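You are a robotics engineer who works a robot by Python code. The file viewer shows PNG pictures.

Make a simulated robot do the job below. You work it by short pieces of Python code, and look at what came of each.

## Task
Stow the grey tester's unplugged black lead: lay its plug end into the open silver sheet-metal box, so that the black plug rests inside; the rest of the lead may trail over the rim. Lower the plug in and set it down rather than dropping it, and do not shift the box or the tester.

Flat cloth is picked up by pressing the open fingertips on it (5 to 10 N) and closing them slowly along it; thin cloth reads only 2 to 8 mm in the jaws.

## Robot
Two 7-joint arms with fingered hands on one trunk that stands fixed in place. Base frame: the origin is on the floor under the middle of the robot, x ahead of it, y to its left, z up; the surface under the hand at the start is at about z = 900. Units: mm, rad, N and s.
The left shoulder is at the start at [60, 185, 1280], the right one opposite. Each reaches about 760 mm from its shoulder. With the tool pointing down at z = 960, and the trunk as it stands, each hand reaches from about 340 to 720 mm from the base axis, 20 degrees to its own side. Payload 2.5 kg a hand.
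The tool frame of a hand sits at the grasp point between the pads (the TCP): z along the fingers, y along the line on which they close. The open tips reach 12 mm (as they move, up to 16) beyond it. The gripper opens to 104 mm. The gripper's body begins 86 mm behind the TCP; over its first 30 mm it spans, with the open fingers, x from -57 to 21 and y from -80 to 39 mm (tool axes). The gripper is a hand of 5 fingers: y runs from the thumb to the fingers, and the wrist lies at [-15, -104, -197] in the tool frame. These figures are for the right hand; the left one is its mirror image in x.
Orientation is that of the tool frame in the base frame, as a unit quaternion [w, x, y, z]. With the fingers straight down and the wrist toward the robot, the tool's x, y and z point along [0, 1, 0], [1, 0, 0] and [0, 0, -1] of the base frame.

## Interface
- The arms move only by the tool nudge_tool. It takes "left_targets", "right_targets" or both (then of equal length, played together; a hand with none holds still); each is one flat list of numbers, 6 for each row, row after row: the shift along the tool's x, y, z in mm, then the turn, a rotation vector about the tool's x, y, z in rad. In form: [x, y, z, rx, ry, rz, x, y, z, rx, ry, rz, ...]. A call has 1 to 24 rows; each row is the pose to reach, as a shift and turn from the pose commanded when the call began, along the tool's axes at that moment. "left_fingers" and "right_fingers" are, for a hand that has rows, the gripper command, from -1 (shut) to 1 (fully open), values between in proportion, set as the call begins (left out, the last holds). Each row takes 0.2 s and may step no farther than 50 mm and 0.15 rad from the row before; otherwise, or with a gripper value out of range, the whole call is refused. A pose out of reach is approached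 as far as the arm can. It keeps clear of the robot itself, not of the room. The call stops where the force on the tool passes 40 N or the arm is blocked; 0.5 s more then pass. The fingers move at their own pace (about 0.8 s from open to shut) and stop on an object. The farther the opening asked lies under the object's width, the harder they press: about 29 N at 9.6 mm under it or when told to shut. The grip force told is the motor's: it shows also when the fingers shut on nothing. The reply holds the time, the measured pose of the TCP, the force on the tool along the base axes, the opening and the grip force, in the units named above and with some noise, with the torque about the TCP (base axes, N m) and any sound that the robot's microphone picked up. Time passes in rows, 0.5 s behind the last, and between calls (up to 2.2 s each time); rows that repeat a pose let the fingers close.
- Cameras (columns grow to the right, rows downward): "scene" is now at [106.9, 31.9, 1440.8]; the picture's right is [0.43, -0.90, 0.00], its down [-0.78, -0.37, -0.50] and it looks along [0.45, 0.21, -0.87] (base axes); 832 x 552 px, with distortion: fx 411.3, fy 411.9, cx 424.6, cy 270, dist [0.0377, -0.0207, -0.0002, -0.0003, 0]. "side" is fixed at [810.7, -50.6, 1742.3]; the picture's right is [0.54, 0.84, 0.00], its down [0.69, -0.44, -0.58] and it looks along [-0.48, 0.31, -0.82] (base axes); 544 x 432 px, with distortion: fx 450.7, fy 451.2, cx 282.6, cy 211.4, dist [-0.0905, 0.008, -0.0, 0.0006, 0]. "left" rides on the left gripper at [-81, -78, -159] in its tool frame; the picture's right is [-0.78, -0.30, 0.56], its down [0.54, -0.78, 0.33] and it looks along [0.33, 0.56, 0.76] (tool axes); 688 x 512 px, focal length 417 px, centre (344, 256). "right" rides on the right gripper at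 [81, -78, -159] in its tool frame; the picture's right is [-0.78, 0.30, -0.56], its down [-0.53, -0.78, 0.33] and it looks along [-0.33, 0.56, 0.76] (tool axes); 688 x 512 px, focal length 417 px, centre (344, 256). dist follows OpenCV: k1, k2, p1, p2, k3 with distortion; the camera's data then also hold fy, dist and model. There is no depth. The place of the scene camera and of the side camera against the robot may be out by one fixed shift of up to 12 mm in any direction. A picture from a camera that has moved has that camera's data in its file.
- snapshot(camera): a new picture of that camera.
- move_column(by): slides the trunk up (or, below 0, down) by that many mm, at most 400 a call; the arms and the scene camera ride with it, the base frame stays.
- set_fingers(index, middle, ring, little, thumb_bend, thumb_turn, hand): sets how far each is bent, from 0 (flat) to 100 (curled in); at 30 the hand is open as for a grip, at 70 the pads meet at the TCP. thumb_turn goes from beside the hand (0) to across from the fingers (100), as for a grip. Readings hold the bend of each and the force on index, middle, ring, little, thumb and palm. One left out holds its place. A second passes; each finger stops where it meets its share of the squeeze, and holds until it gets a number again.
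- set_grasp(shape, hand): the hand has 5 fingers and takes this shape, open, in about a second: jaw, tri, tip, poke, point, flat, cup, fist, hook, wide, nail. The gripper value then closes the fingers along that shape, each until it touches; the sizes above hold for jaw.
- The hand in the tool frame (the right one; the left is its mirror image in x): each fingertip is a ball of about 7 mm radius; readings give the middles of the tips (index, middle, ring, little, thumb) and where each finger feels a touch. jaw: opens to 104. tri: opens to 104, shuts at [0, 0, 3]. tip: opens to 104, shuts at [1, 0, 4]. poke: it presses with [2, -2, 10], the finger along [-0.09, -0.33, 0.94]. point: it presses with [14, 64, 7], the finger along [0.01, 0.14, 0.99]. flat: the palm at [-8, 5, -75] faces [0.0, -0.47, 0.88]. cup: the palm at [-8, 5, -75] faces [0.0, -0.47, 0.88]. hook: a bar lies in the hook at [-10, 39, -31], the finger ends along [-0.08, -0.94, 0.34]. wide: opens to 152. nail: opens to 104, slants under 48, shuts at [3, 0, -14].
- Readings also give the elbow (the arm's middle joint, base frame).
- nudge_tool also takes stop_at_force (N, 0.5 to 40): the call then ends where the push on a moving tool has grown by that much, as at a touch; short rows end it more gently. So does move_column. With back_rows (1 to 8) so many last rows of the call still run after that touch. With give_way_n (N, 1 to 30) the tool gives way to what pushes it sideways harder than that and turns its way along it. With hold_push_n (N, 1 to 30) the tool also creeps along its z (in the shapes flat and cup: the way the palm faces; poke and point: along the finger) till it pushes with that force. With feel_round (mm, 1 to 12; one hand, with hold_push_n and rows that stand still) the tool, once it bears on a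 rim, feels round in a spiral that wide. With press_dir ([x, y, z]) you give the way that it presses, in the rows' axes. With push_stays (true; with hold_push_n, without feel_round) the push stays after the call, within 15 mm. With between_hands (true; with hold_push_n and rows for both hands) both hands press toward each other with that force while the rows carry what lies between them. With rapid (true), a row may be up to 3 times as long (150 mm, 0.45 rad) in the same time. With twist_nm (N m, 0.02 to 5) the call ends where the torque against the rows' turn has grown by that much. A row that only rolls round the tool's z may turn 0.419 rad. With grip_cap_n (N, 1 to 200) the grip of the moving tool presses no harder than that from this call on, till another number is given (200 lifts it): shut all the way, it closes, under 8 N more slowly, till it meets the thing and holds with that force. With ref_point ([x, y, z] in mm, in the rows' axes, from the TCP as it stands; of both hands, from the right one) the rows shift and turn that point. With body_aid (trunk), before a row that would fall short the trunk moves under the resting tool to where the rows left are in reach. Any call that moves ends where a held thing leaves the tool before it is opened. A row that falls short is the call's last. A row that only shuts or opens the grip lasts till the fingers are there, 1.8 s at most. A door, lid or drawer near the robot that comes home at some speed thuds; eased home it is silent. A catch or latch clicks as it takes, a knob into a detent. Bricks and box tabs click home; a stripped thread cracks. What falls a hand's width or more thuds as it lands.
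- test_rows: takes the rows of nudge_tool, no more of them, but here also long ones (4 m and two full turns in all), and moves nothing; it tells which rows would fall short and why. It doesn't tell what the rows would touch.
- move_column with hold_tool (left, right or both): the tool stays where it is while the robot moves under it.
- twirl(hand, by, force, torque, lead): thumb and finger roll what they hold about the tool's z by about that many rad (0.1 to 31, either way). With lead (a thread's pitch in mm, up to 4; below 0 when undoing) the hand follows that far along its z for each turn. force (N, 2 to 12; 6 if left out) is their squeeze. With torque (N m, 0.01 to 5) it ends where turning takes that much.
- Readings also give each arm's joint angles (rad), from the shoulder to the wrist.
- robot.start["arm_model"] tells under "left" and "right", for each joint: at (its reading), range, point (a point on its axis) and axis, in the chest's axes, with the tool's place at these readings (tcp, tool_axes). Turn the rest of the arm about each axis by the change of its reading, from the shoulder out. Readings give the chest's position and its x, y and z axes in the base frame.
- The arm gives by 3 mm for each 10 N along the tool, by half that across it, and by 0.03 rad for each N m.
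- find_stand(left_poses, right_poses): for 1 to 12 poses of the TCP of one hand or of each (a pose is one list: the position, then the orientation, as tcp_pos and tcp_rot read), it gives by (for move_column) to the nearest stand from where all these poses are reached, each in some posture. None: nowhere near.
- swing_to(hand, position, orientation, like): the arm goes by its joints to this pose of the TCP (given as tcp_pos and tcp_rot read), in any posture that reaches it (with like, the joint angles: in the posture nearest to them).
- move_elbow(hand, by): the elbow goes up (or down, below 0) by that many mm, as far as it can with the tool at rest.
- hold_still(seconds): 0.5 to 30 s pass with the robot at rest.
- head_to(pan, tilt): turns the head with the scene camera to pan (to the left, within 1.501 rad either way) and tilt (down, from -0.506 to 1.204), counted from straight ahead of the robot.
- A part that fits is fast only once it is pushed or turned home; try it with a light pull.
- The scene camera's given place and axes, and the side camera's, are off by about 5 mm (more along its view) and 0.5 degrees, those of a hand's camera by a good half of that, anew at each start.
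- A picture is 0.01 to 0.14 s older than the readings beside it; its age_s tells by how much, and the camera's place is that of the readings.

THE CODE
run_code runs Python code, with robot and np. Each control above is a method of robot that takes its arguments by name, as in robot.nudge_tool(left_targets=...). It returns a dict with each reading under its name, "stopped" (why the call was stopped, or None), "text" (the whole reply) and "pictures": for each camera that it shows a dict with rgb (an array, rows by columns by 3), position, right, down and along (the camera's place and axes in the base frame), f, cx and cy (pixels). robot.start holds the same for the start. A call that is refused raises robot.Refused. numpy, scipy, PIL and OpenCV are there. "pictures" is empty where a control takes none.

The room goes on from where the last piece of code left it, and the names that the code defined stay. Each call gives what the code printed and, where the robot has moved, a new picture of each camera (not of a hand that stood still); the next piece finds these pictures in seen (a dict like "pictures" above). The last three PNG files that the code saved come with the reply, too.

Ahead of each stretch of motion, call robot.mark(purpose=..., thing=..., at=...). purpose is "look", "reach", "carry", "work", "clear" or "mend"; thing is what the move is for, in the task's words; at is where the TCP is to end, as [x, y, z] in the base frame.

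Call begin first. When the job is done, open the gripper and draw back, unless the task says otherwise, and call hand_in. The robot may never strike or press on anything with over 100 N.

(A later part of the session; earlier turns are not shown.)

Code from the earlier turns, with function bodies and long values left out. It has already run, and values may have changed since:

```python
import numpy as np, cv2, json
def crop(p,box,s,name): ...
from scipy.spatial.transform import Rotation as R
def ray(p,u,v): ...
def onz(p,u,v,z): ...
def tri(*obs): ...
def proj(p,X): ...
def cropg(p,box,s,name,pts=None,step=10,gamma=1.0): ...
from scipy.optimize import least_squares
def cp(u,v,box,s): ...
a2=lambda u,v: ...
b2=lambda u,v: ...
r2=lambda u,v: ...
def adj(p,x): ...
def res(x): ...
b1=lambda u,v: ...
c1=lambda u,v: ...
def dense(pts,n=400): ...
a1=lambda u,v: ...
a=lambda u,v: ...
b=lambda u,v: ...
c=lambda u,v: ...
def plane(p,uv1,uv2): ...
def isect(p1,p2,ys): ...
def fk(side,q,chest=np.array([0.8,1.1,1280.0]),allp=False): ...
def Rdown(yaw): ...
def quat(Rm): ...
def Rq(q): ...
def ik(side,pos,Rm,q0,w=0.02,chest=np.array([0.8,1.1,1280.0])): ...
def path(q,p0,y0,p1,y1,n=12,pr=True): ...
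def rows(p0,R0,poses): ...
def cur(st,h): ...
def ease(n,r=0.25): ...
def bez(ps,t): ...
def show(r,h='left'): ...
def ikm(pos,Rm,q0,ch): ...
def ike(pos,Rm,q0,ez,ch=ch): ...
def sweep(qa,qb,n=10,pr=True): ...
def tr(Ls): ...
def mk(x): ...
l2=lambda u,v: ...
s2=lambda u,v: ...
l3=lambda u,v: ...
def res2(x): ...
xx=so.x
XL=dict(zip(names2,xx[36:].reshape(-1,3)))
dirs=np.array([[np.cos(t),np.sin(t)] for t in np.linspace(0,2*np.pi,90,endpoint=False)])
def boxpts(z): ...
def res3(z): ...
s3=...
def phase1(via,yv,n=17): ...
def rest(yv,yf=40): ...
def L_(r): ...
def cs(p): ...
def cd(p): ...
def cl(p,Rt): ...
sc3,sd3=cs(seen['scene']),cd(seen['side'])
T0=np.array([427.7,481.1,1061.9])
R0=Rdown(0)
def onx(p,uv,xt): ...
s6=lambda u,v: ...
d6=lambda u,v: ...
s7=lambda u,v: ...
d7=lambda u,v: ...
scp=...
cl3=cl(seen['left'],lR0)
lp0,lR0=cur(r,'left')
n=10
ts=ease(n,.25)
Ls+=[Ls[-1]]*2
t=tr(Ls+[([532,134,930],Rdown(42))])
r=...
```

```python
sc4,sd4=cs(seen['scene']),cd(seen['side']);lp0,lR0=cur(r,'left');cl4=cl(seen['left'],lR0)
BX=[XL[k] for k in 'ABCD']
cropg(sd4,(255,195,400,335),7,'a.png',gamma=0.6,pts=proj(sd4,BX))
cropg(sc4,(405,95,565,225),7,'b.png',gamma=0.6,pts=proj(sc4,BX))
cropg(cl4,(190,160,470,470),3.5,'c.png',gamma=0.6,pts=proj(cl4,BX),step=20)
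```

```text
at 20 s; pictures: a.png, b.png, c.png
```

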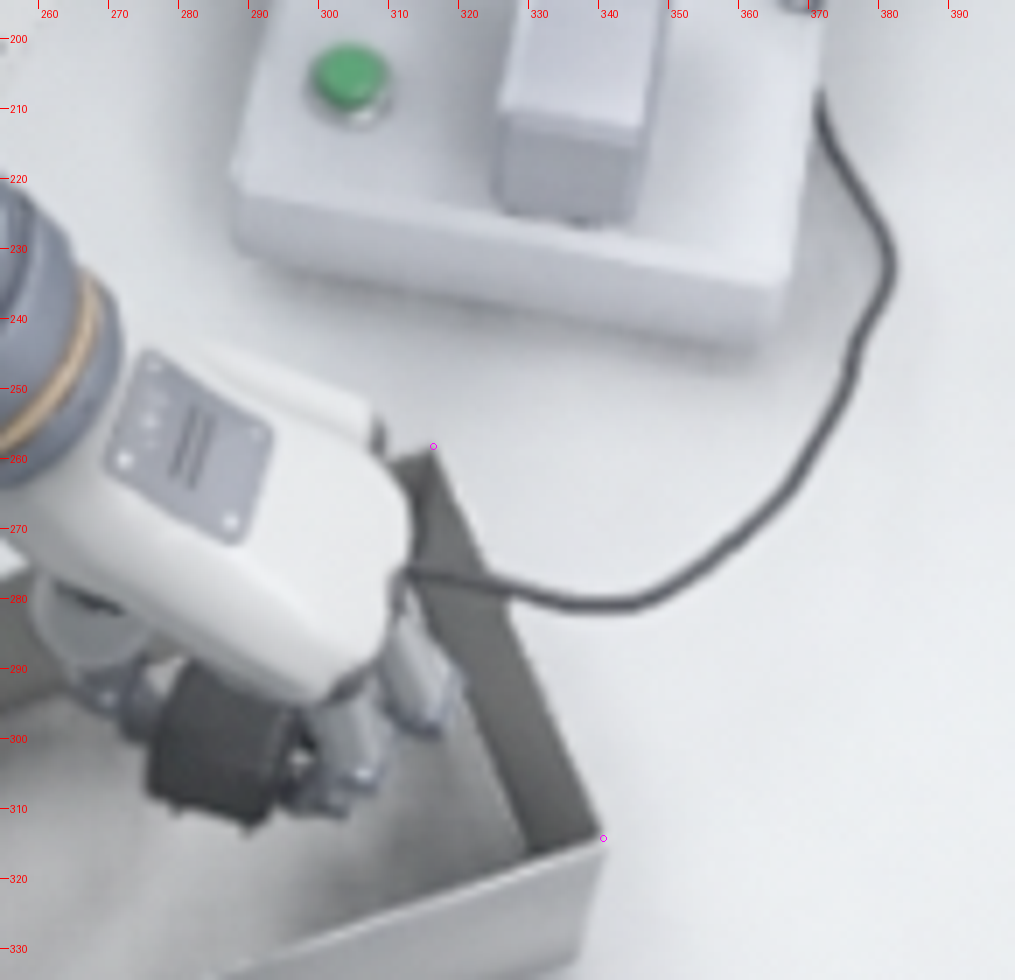

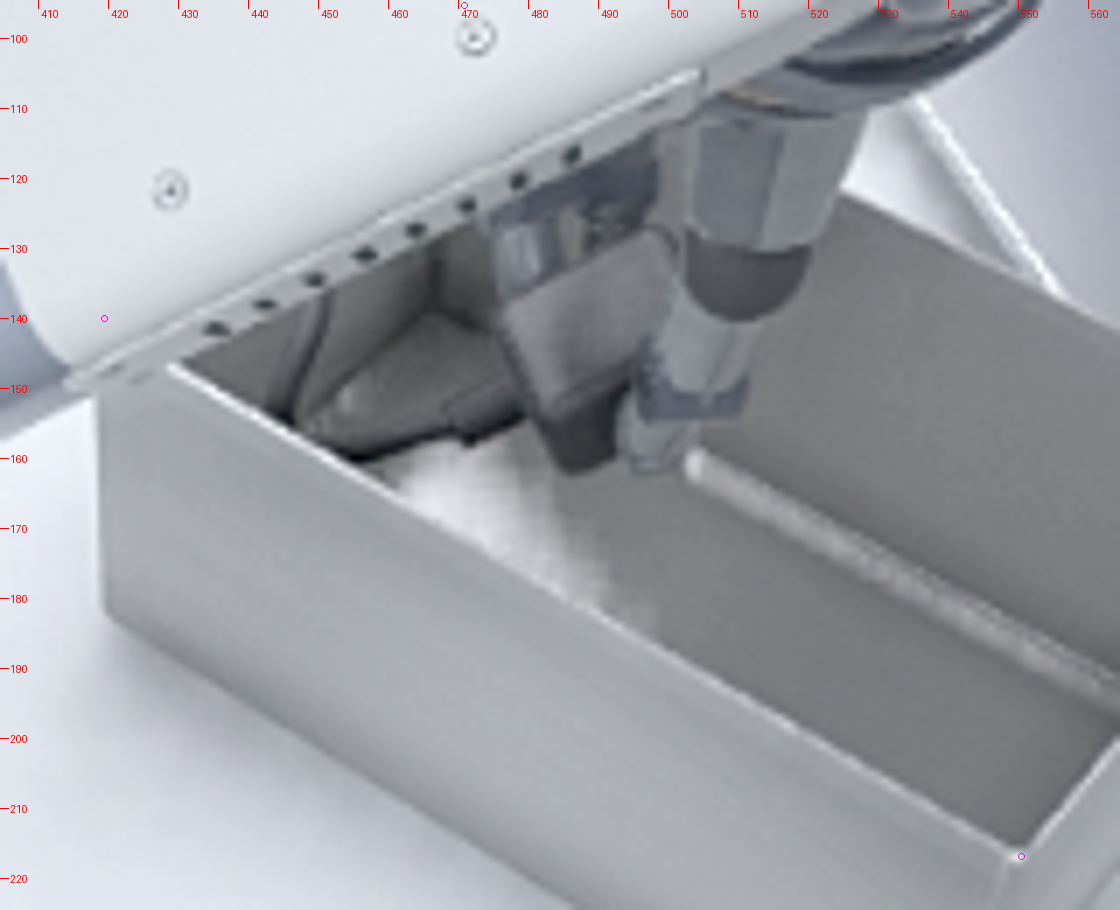

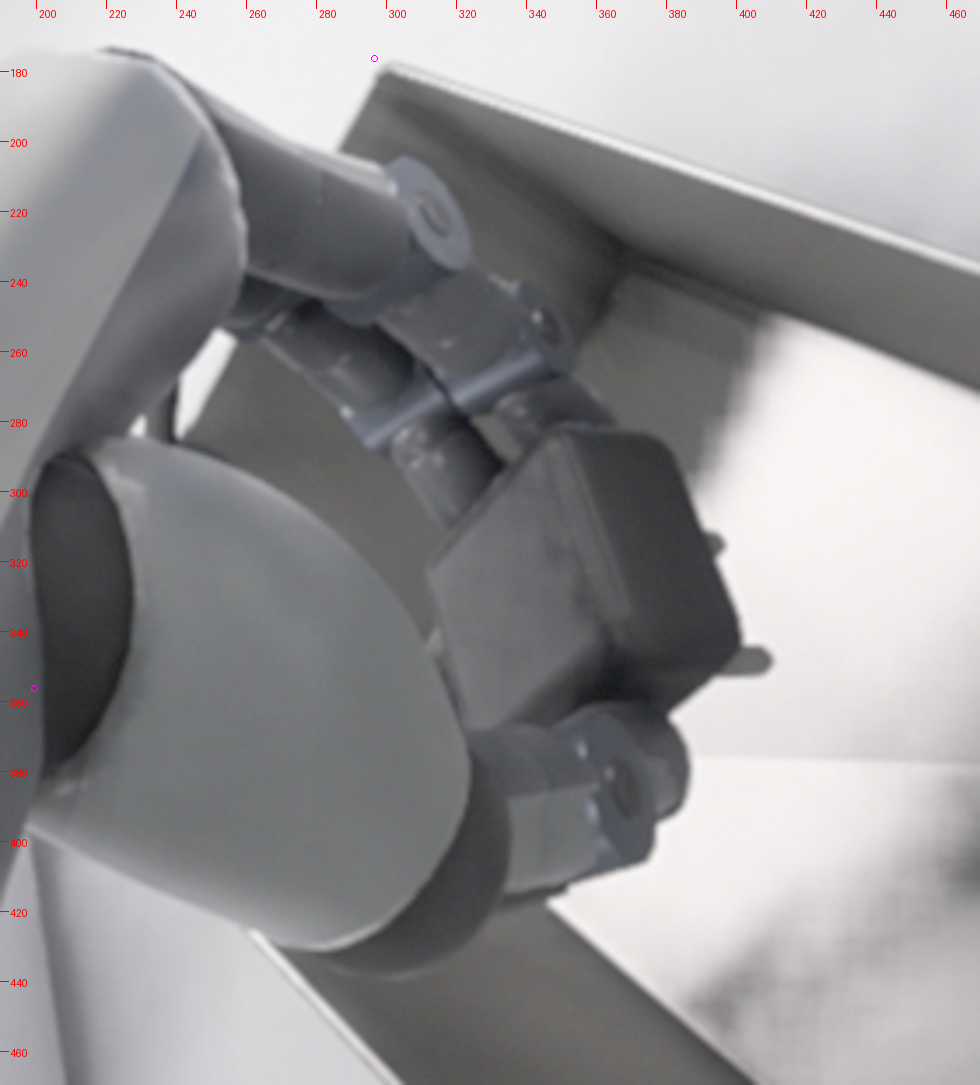

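```python
lp0,lR0=cur(r,'left')
zs=[978,972,966,960,954,949,944,940,937,934,932,930,928]
Ls=[([lp0[0]+2.5*min(1,(i+1)/4),lp0[1],z],lR0) for i,z in enumerate(zs)]
r=robot.nudge_tool(left_targets=rows(lp0,lR0,Ls),stop_at_force=2.5);L_(r);print(r['stopped'])
sc4,sd4=cs(robot.snapshot(camera='scene')['pictures']['scene']),cd(robot.snapshot(camera='side')['pictures']['side'])
lp0,lR0=cur(r,'left');cl4=cl(robot.snapshot(camera='left')['pictures']['left'],lR0)
cropg(sd4,(200,195,400,375),5.5,'a.png',gamma=0.6,pts=proj(sd4,BX))
cropg(cl4,(190,120,500,470),3,'c.png',gamma=0.6,pts=proj(cl4,BX),step=20)
```

```text
time_s: 23.0
left_tcp_pos: [534.2, 134.4, 937.0]
left_tcp_rot: [-0.003, 0.411, 0.912, 0.0]
left_force: [0.4, 1.6, 1.5]
left_torque: [0.07, 0.04, -0.07]
left_opening: 28.2
left_grip_force: 19.5
left_shape: tri
left_bend: [59.0, 59.0, 100.0, 100.0, 58.0, 100.0]
left_finger forces: [9.7, 10.2, 0.0, 0.0, 19.0, 0.0]
left_fingertips: [[-7.5, 22.0, 3.4], [10.3, 21.6, 3.4], [24.8, -3.8, -65.2], [36.7, -6.2, -71.3], [-0.1, -22.4, 3.5]]
left_touch: [[-8.6, 17.3, 4.1], [10.0, 17.0, 2.6], -, -, [-0.1, -19.3, 3.8]]
left_joint angles: [0.888, 0.333, -0.913, 1.513, 0.213, -1.806, 1.407]
left_elbow: [270.5, 257.8, 1077.6]
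left joints allow a turn about the tool's z of: [2.443, -1.222]
trunk travel left (down, up): [-626.0, 314.0]
chest position: [0.6, 0.1, 1230.2]
stopped in row 11 (left hand): the force on the tool changed by as much as was asked; the commanded pose now lies on the row's line, as far along as the tool got
stopped in row 11 (left hand): the force on the tool changed by as much as was asked; the commanded pose now lies on the row's line, as far along as the tool got
at 23 s; pictures: scene, left, side, a.png, c.png
```

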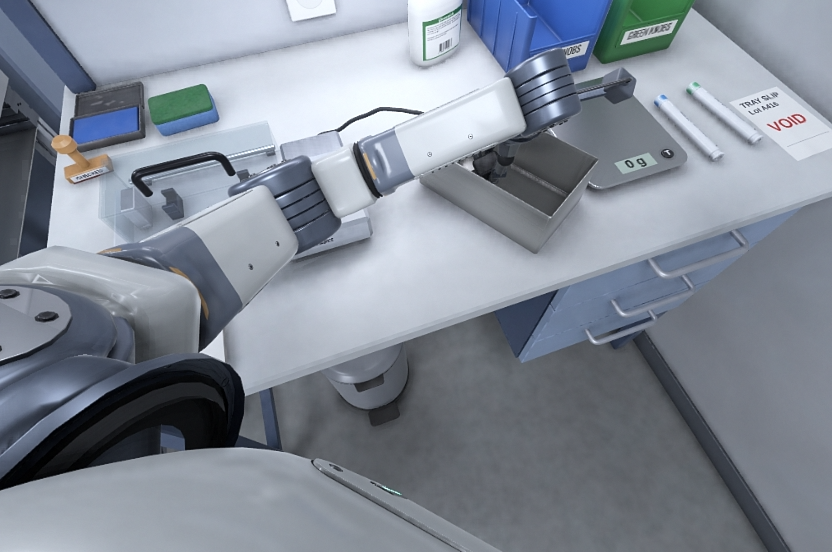

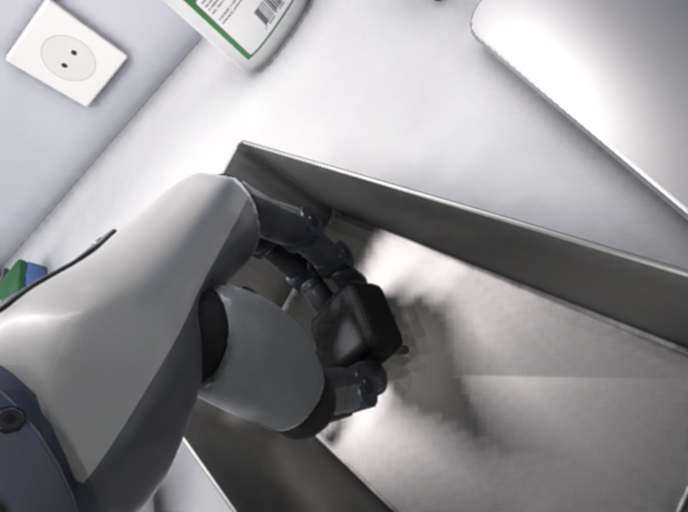

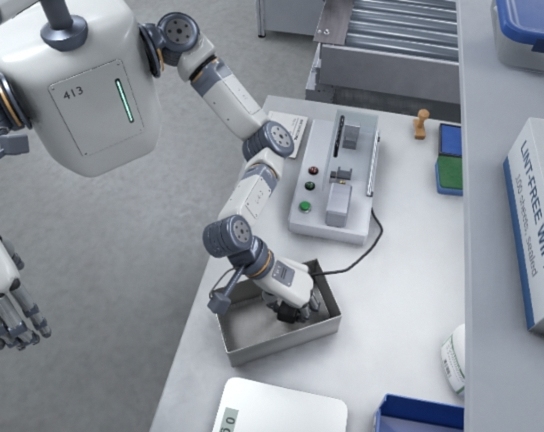

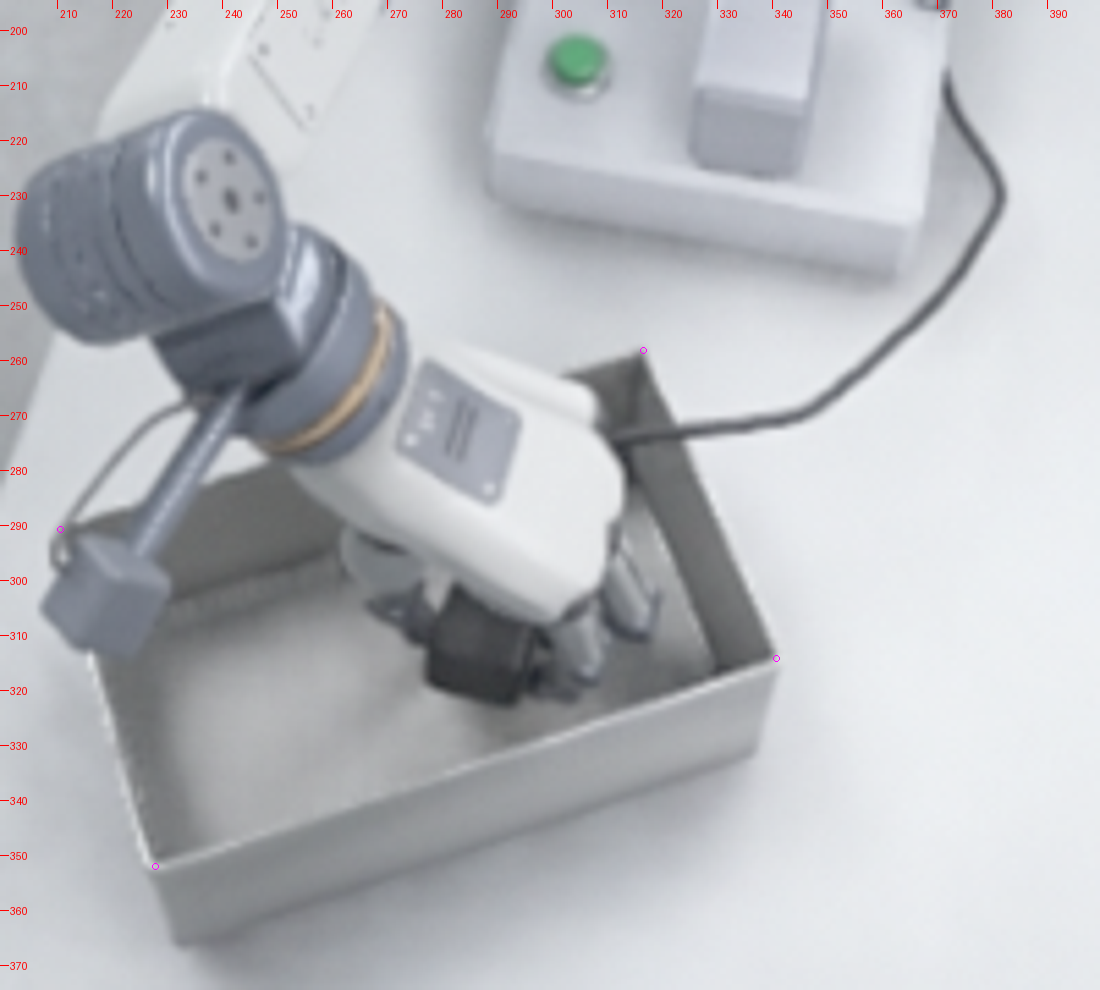

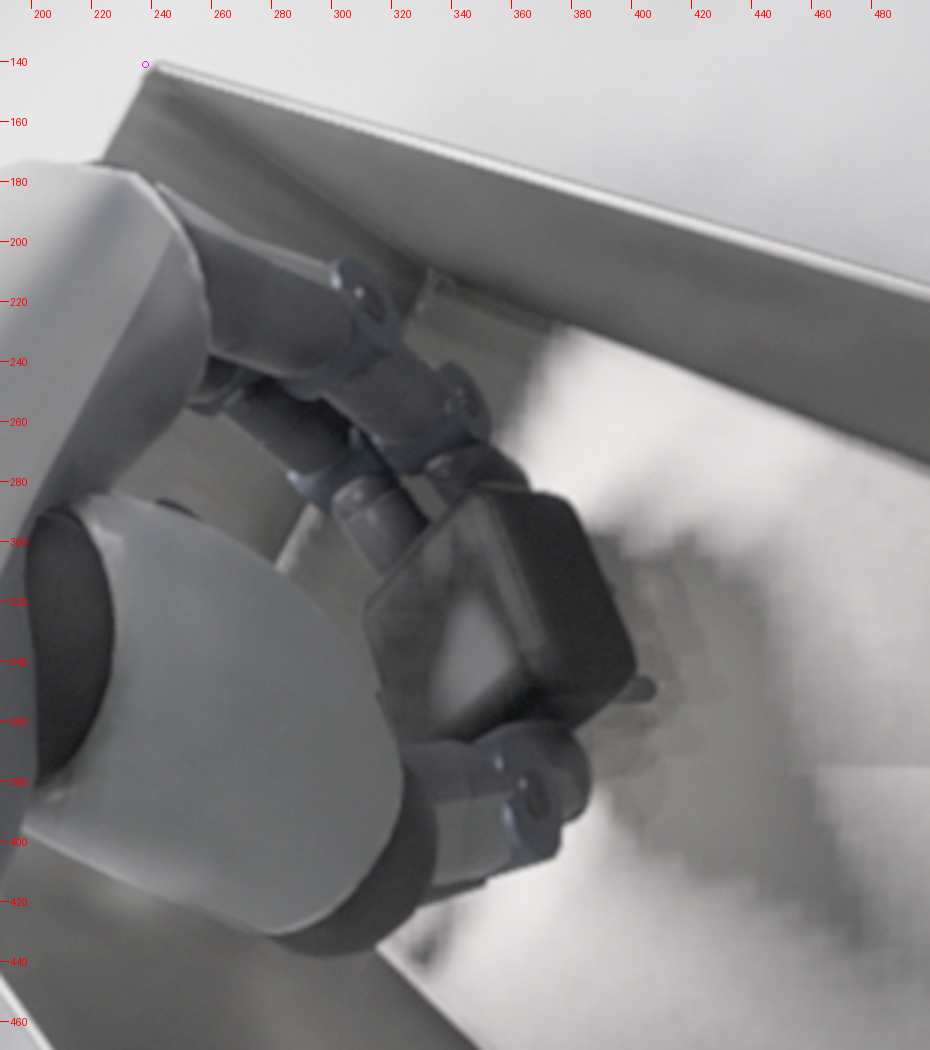

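```python
h=robot.hold_still(seconds=0.5);print(h['left_tcp_pos'],h.get('left_mean force'),h['left_force'],h['left_torque'])
l4=lambda u,v:cp(u,v,(190,120),3); d4=lambda u,v:cp(u,v,(200,195),5.5)
cropg(cl4,(295,265,425,385),8,'a.png',gamma=0.5)
cropg(sd4,(255,280,325,335),14,'b.png',gamma=0.5)
cropg(sc4,(440,135,540,205),10,'c.png',gamma=0.5)
```

```text
[534.3, 134.4, 937.0] [1.12, 0.2, 1.36] [0.9, 0.5, 0.1] [0.06, 0.01, -0.01]
at 24 s; pictures: scene, side, a.png, b.png, c.png
```

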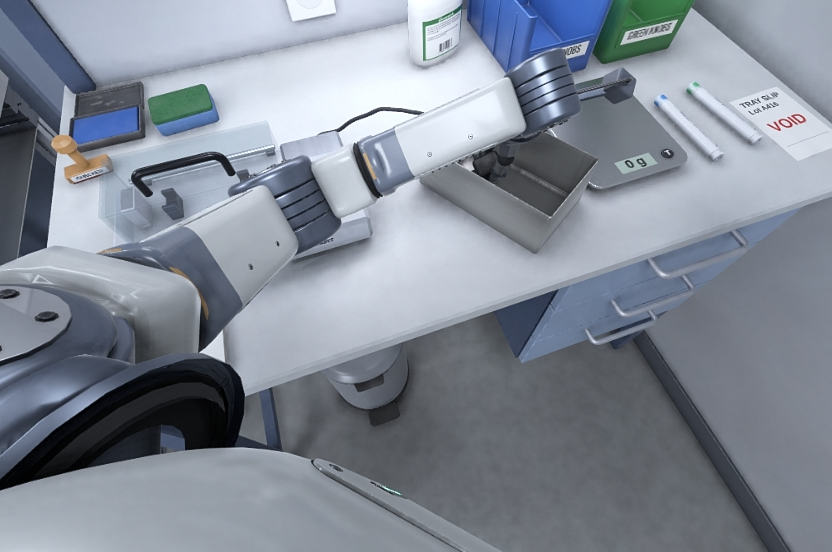

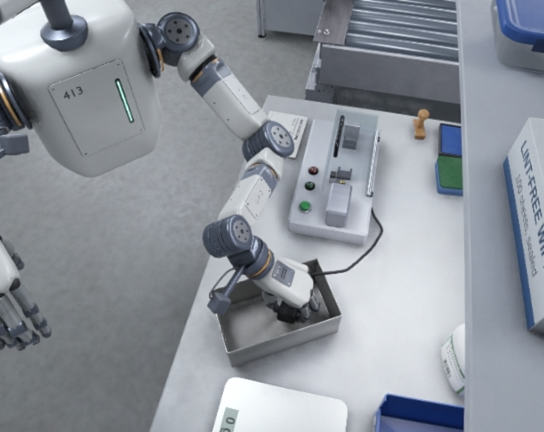

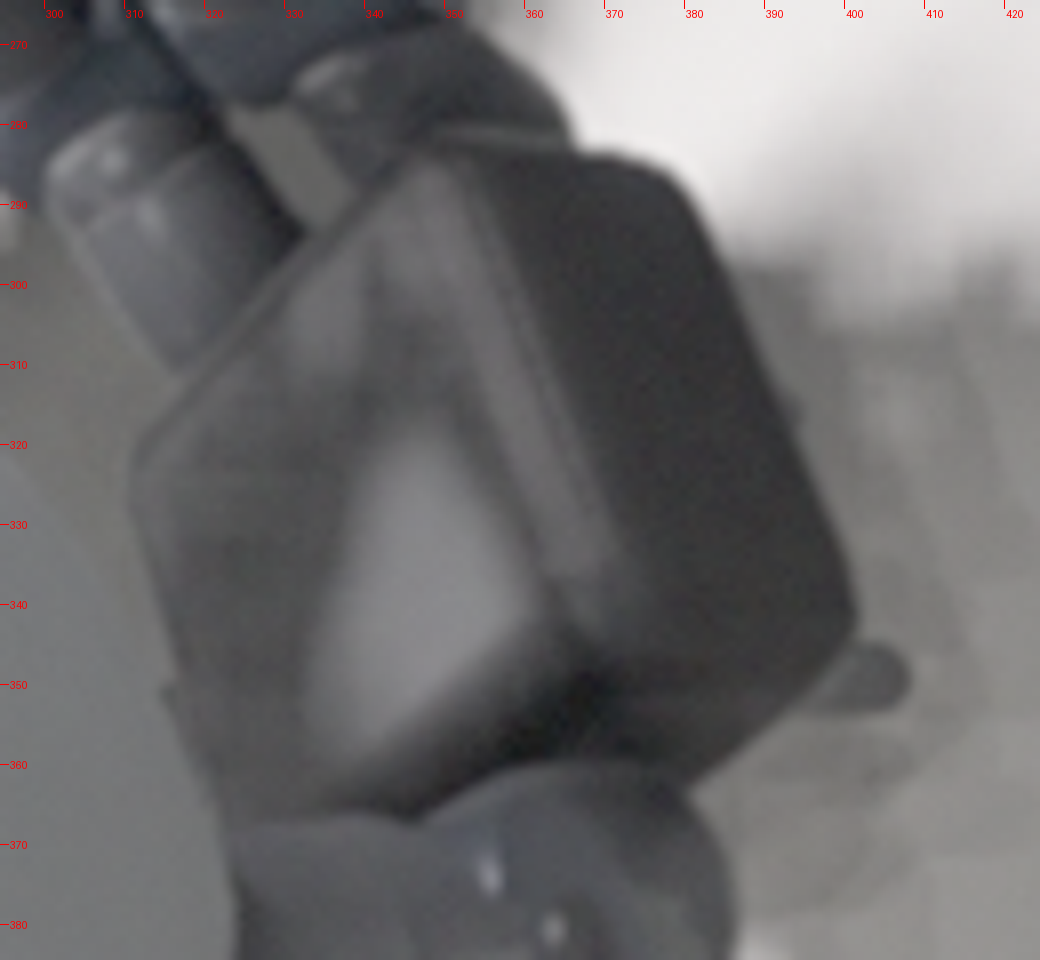

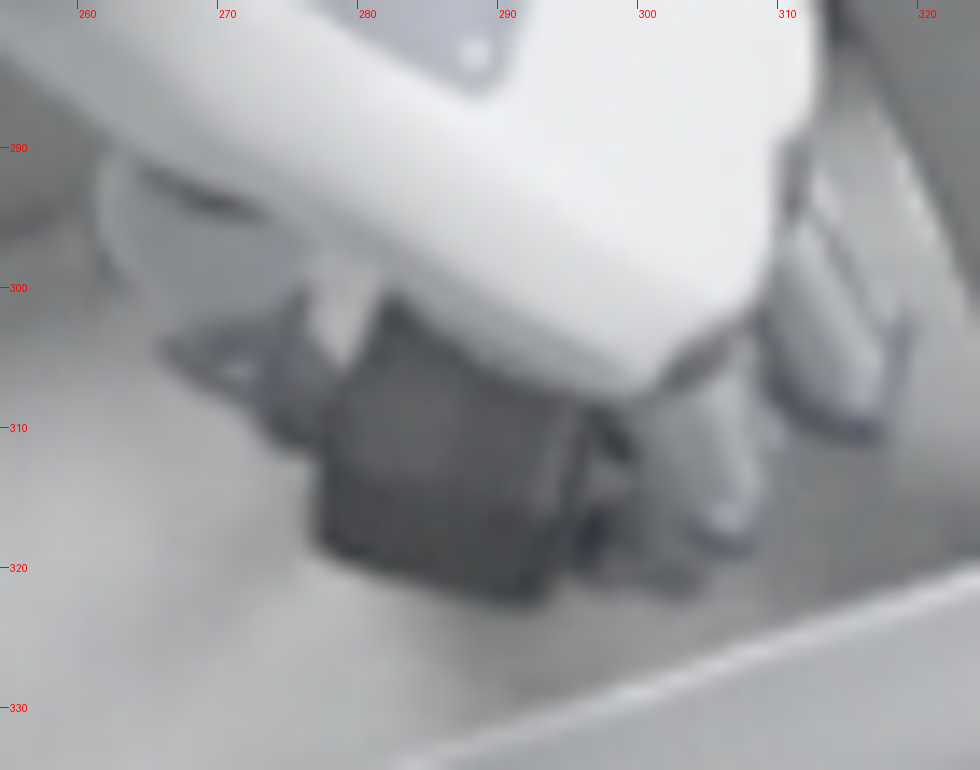

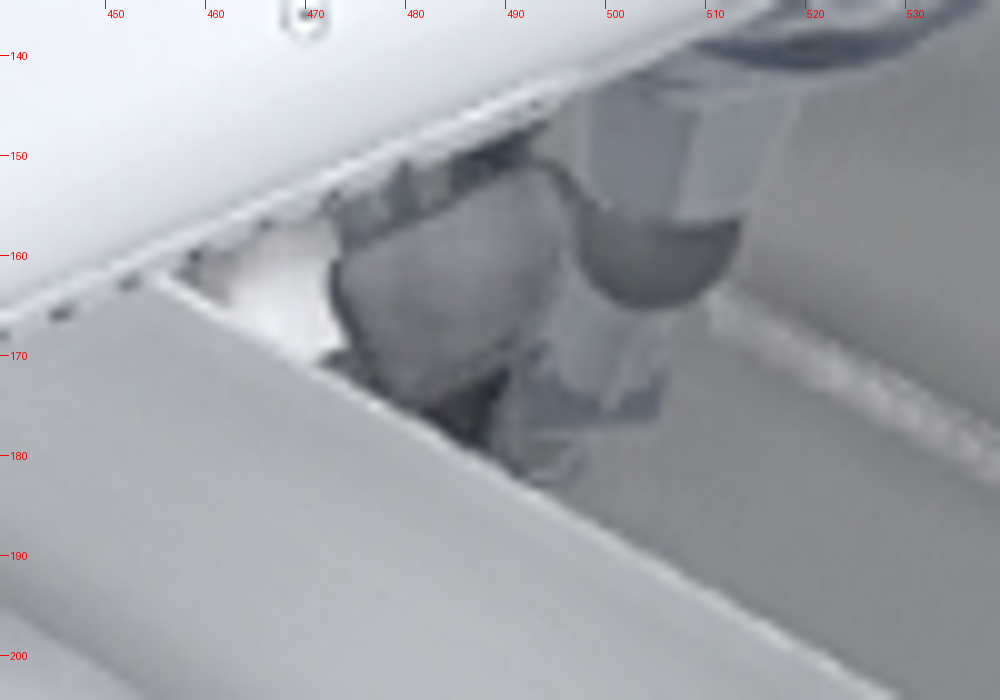

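```python
l8=lambda u,v:cp(u,v,(295,265),8); d14=lambda u,v:cp(u,v,(255,280),14); s10=lambda u,v:cp(u,v,(440,135),10)
Qn={'l':cl4,'d':sd4,'s':sc4}
outn={'l':[l8(*p) for p in [(130,480),(145,425),(290,270),(420,140),(620,150),(685,185),(770,380),(857,610),(840,650),(700,778),(180,670)]],
'd':[d14(*p) for p in [(385,295),(340,390),(312,520),(330,560),(440,590),(530,610),(560,575),(590,420)]],
's':[s10(*p) for p in [(332,285),(345,250),(530,160),(560,170),(360,360)]]}
dims=s3.x[6:10]
def res4(z):
    B=boxpts(np.r_[z[:6],dims]);r_=[]
    for k,ps in outn.items():
        off={'l':np.zeros(2),'d':z[6:8],'s':z[8:10]}[k]
        hh=((proj(Qn[k],B)+off)@dirs.T).max(0)
        r_+=list(((np.array(ps)@dirs.T)-hh).max(1))
    return np.r_[r_,z[6:10]/1.0,(lR0.T@(z[:3]-lp0)-[0,0,3.5])/2]
s4=least_squares(res4,np.r_[534,134,933,np.radians(-48),-.4,0.01,.01,.01,.01,.01],loss='soft_l1',x_scale=[1,1,1,.03,.03,.03,1,1,1,1],diff_step=1e-4)
print(s4.x.round(2),np.degrees(s4.x[3:6]),np.abs(s4.fun).max())
Rp0=R.from_euler('ZYX',s3.x[3:6]).as_matrix();Rp=R.from_euler('ZYX',s4.x[3:6]).as_matrix()
pin=Rp0.T@(XL['pin']-s3.x[:3]);print(pin)
for s_ in(1,-1): print(s4.x[:3]+Rp@(pin*[1,s_,1]),proj(cl4,s4.x[:3]+Rp@(pin*[1,s_,1])))
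```

```text
[533.81 134.19 933.69  -0.84  -0.34  -0.02  -0.06  -0.19   0.09  -1.24] [-48.10029882 -19.29457712  -1.00211396] 1.243058968668921
[ -0.51501939  -8.92200217 -29.9337166 ]
[533.03056508 120.92246449 905.417672  ] [[404.23550538 349.42523848]]
[546.37895995 132.76062675 905.12312171] [[391.72831598 319.00581464]]
at 24 s; pictures: none, as the robot has not moved
```

```python
robot.mark(purpose='clear',thing='black plug',at=[534,134,936])
r=robot.nudge_tool(left_targets=[0,0,0.6,0,0,0]+[0,0,1,0,0,0]*2,left_fingers=-1,grip_cap_n=3);L_(r)
cropg(robot.snapshot(camera='left')['pictures']['left'],(250,220,470,450),4,'a.png',gamma=0.5)
r=robot.nudge_tool(left_targets=[0,0,0,0,0,0]*2,left_fingers=-0.12);L_(r)
cropg(robot.snapshot(camera='left')['pictures']['left'],(250,220,470,450),4,'b.png',gamma=0.5)
cropg(robot.snapshot(camera='side')['pictures']['side'],(200,195,400,375),5.5,'c.png',gamma=0.6,pts=proj(sd4,BX))
```

```text
time_s: 24.6
left_tcp_pos: [533.3, 135.2, 938.6]
left_tcp_rot: [-0.003, 0.41, 0.912, 0.0]
left_force: [1.6, 0.1, 2.5]
left_torque: [0.03, 0.02, -0.04]
left_opening: 29.6
left_grip_force: 3.1
left_shape: tri
left_bend: [58.0, 58.0, 100.0, 100.0, 58.0, 100.0]
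left_finger forces: [3.4, 2.5, 0.0, 0.1, 5.2, 0.0]
left_fingertips: [[-9.4, 22.3, 4.0], [9.5, 22.9, 3.8], [24.8, -3.8, -65.2], [37.0, -6.3, -70.3], [0.4, -25.2, 2.8]]
left_touch: [[-9.3, 17.0, 4.3], [9.2, 16.6, 3.9], -, -, [-0.5, -19.4, 2.3]]
left_joint angles: [0.885, 0.335, -0.911, 1.517, 0.213, -1.805, 1.408]
left_elbow: [270.1, 259.6, 1073.6]
left joints allow a turn about the tool's z of: [2.443, -1.222]
trunk travel left (down, up): [-626.0, 314.0]
chest position: [0.6, -0.0, 1230.3]
time_s: 26.0
left_tcp_pos: [533.6, 136.3, 936.9]
left_tcp_rot: [-0.003, 0.41, 0.912, 0.0]
left_force: [-0.9, 0.3, -0.8]
left_mean force: [0.39, -0.08, 1.01]
left_torque: [-0.05, -0.02, 0.01]
left_opening: 44.7
left_grip_force: 0.1
left_shape: tri
left_bend: [52.0, 52.0, 96.0, 96.0, 53.0, 100.0]
left_finger forces: [0.1, 0.0, 0.1, 0.1, 0.0, 0.1]
left_fingertips: [[-9.0, 30.4, 3.4], [8.8, 30.0, 3.8], [25.1, -7.6, -56.2], [35.4, -8.1, -62.0], [-0.4, -31.4, 3.3]]
left_joint angles: [0.883, 0.337, -0.913, 1.517, 0.213, -1.803, 1.408]
left_elbow: [270.1, 259.6, 1073.6]
left joints allow a turn about the tool's z of: [2.443, -1.222]
trunk travel left (down, up): [-626.0, 314.0]
chest position: [0.7, 0.1, 1230.3]
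at 26 s; pictures: scene, left, side, a.png, b.png, c.png
```

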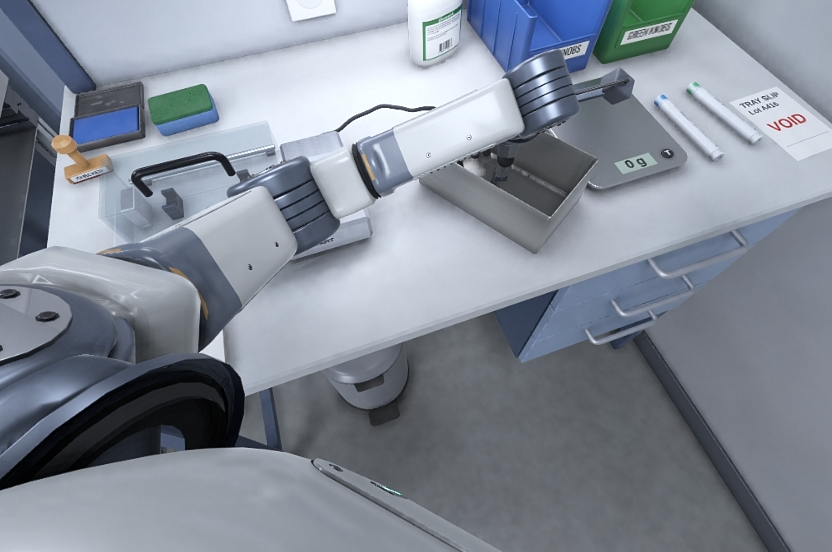

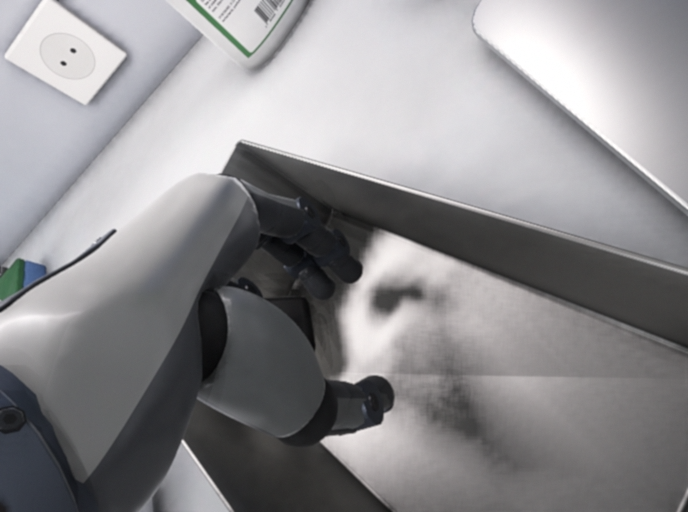

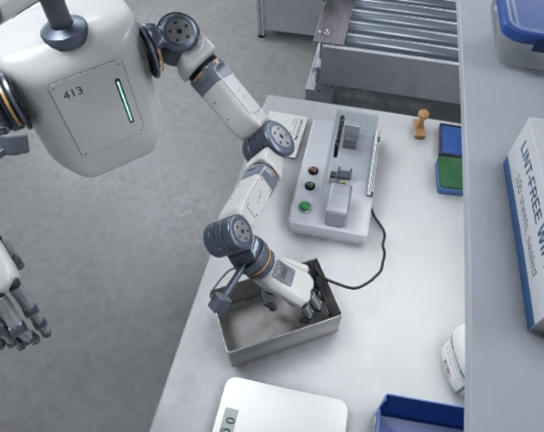

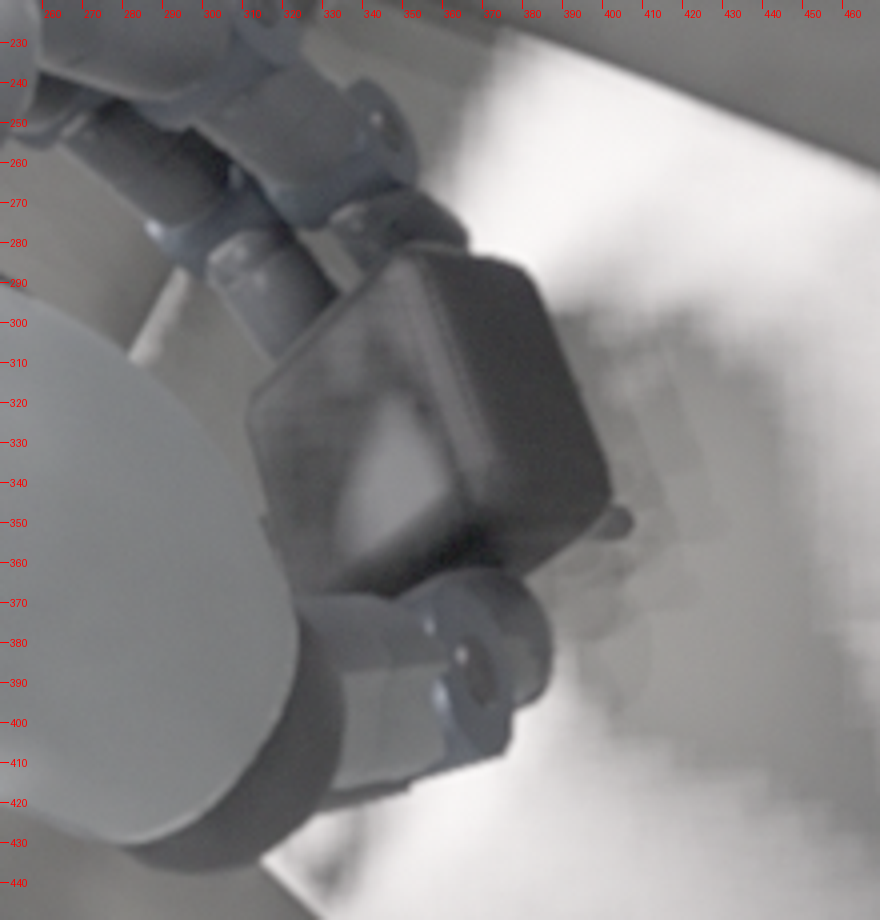

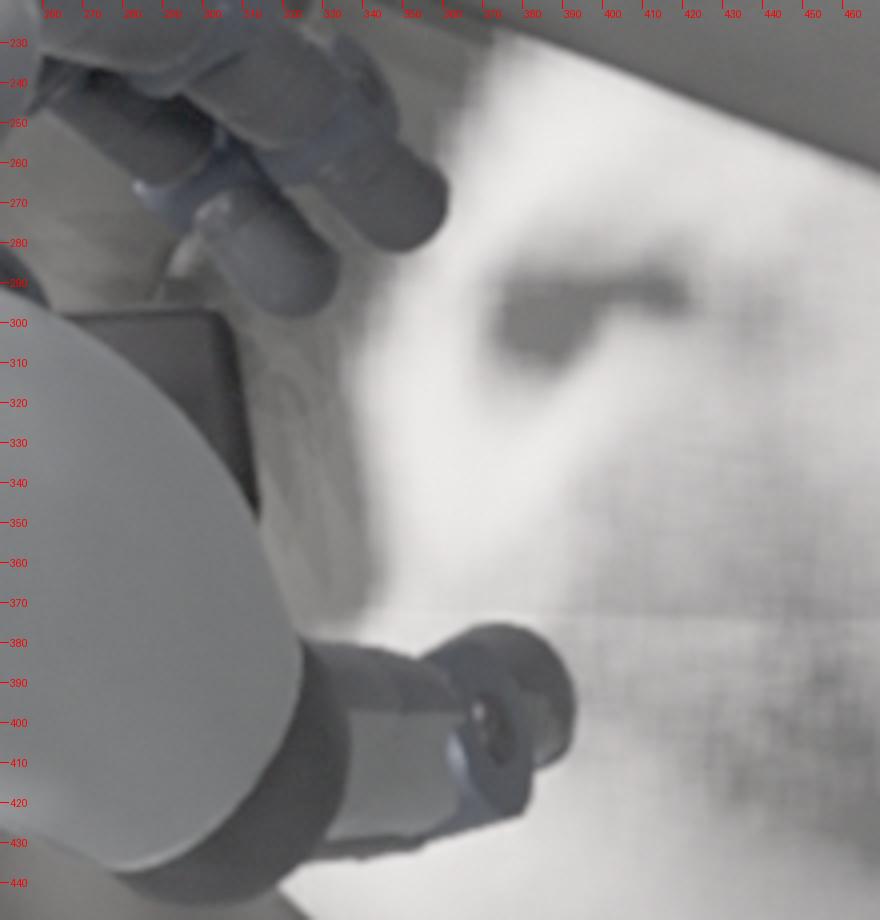

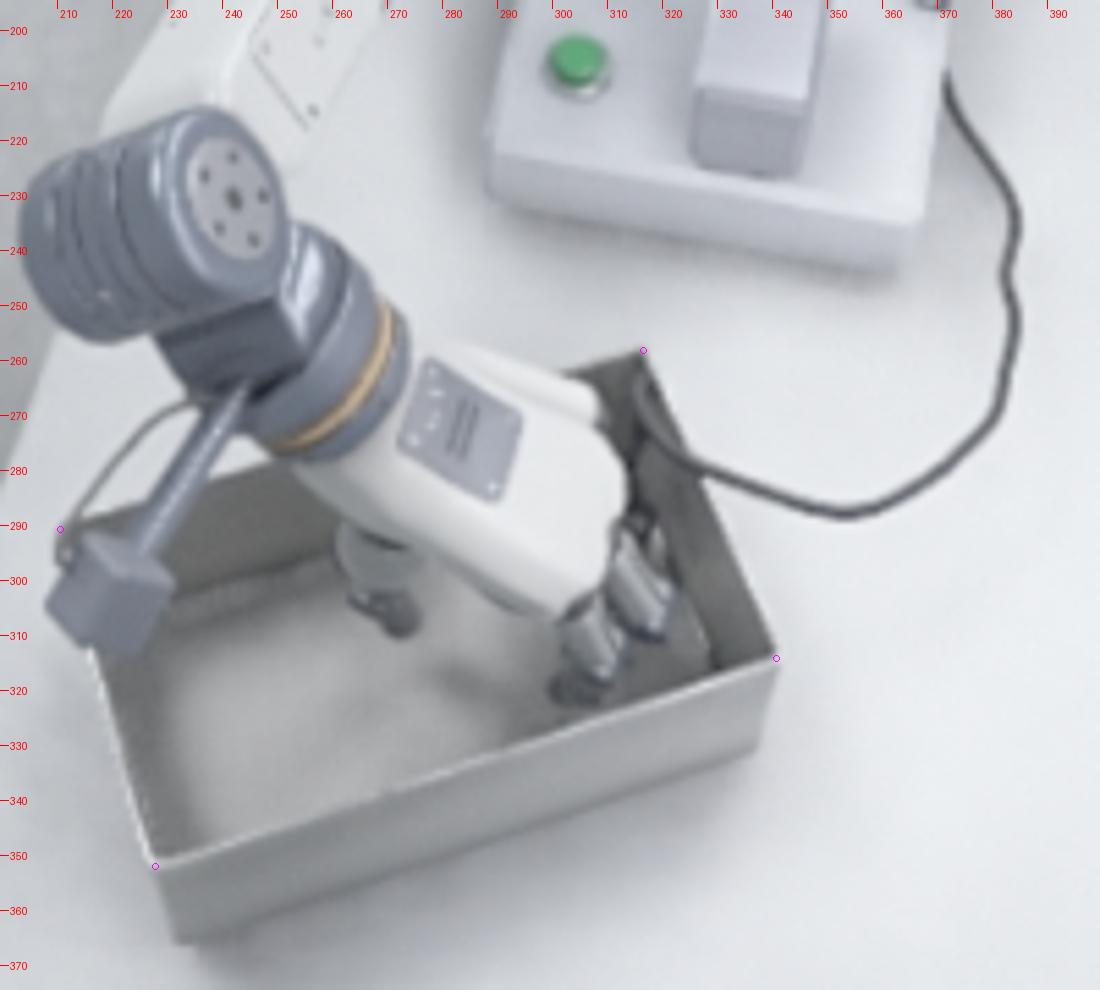

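```python
lp0,lR0=cur(r,'left');cl5=cl(seen['left'],lR0);sd5=cd(seen['side']);sc5=cs(seen['scene'])
cropg(cl5,(170,220,380,480),4,'a.png',gamma=0.45)
cropg(sd5,(290,250,360,325),14,'b.png',gamma=0.45)
cropg(sc5,(400,90,540,205),8,'c.png',gamma=0.5)
for z in (915,925,935,945,960): print(z,onz(cl5,304,298,z).round(0),onz(sd5,316,289,z).round(0))
```

```text
915 [545. 187. 915.] [518. 212. 915.]
925 [544. 177. 925.] [522. 209. 925.]
935 [543. 168. 935.] [525. 206. 935.]
945 [542. 159. 945.] [529. 203. 945.]
960 [541. 145. 960.] [534. 198. 960.]
at 26 s; pictures: a.png, b.png, c.png
```

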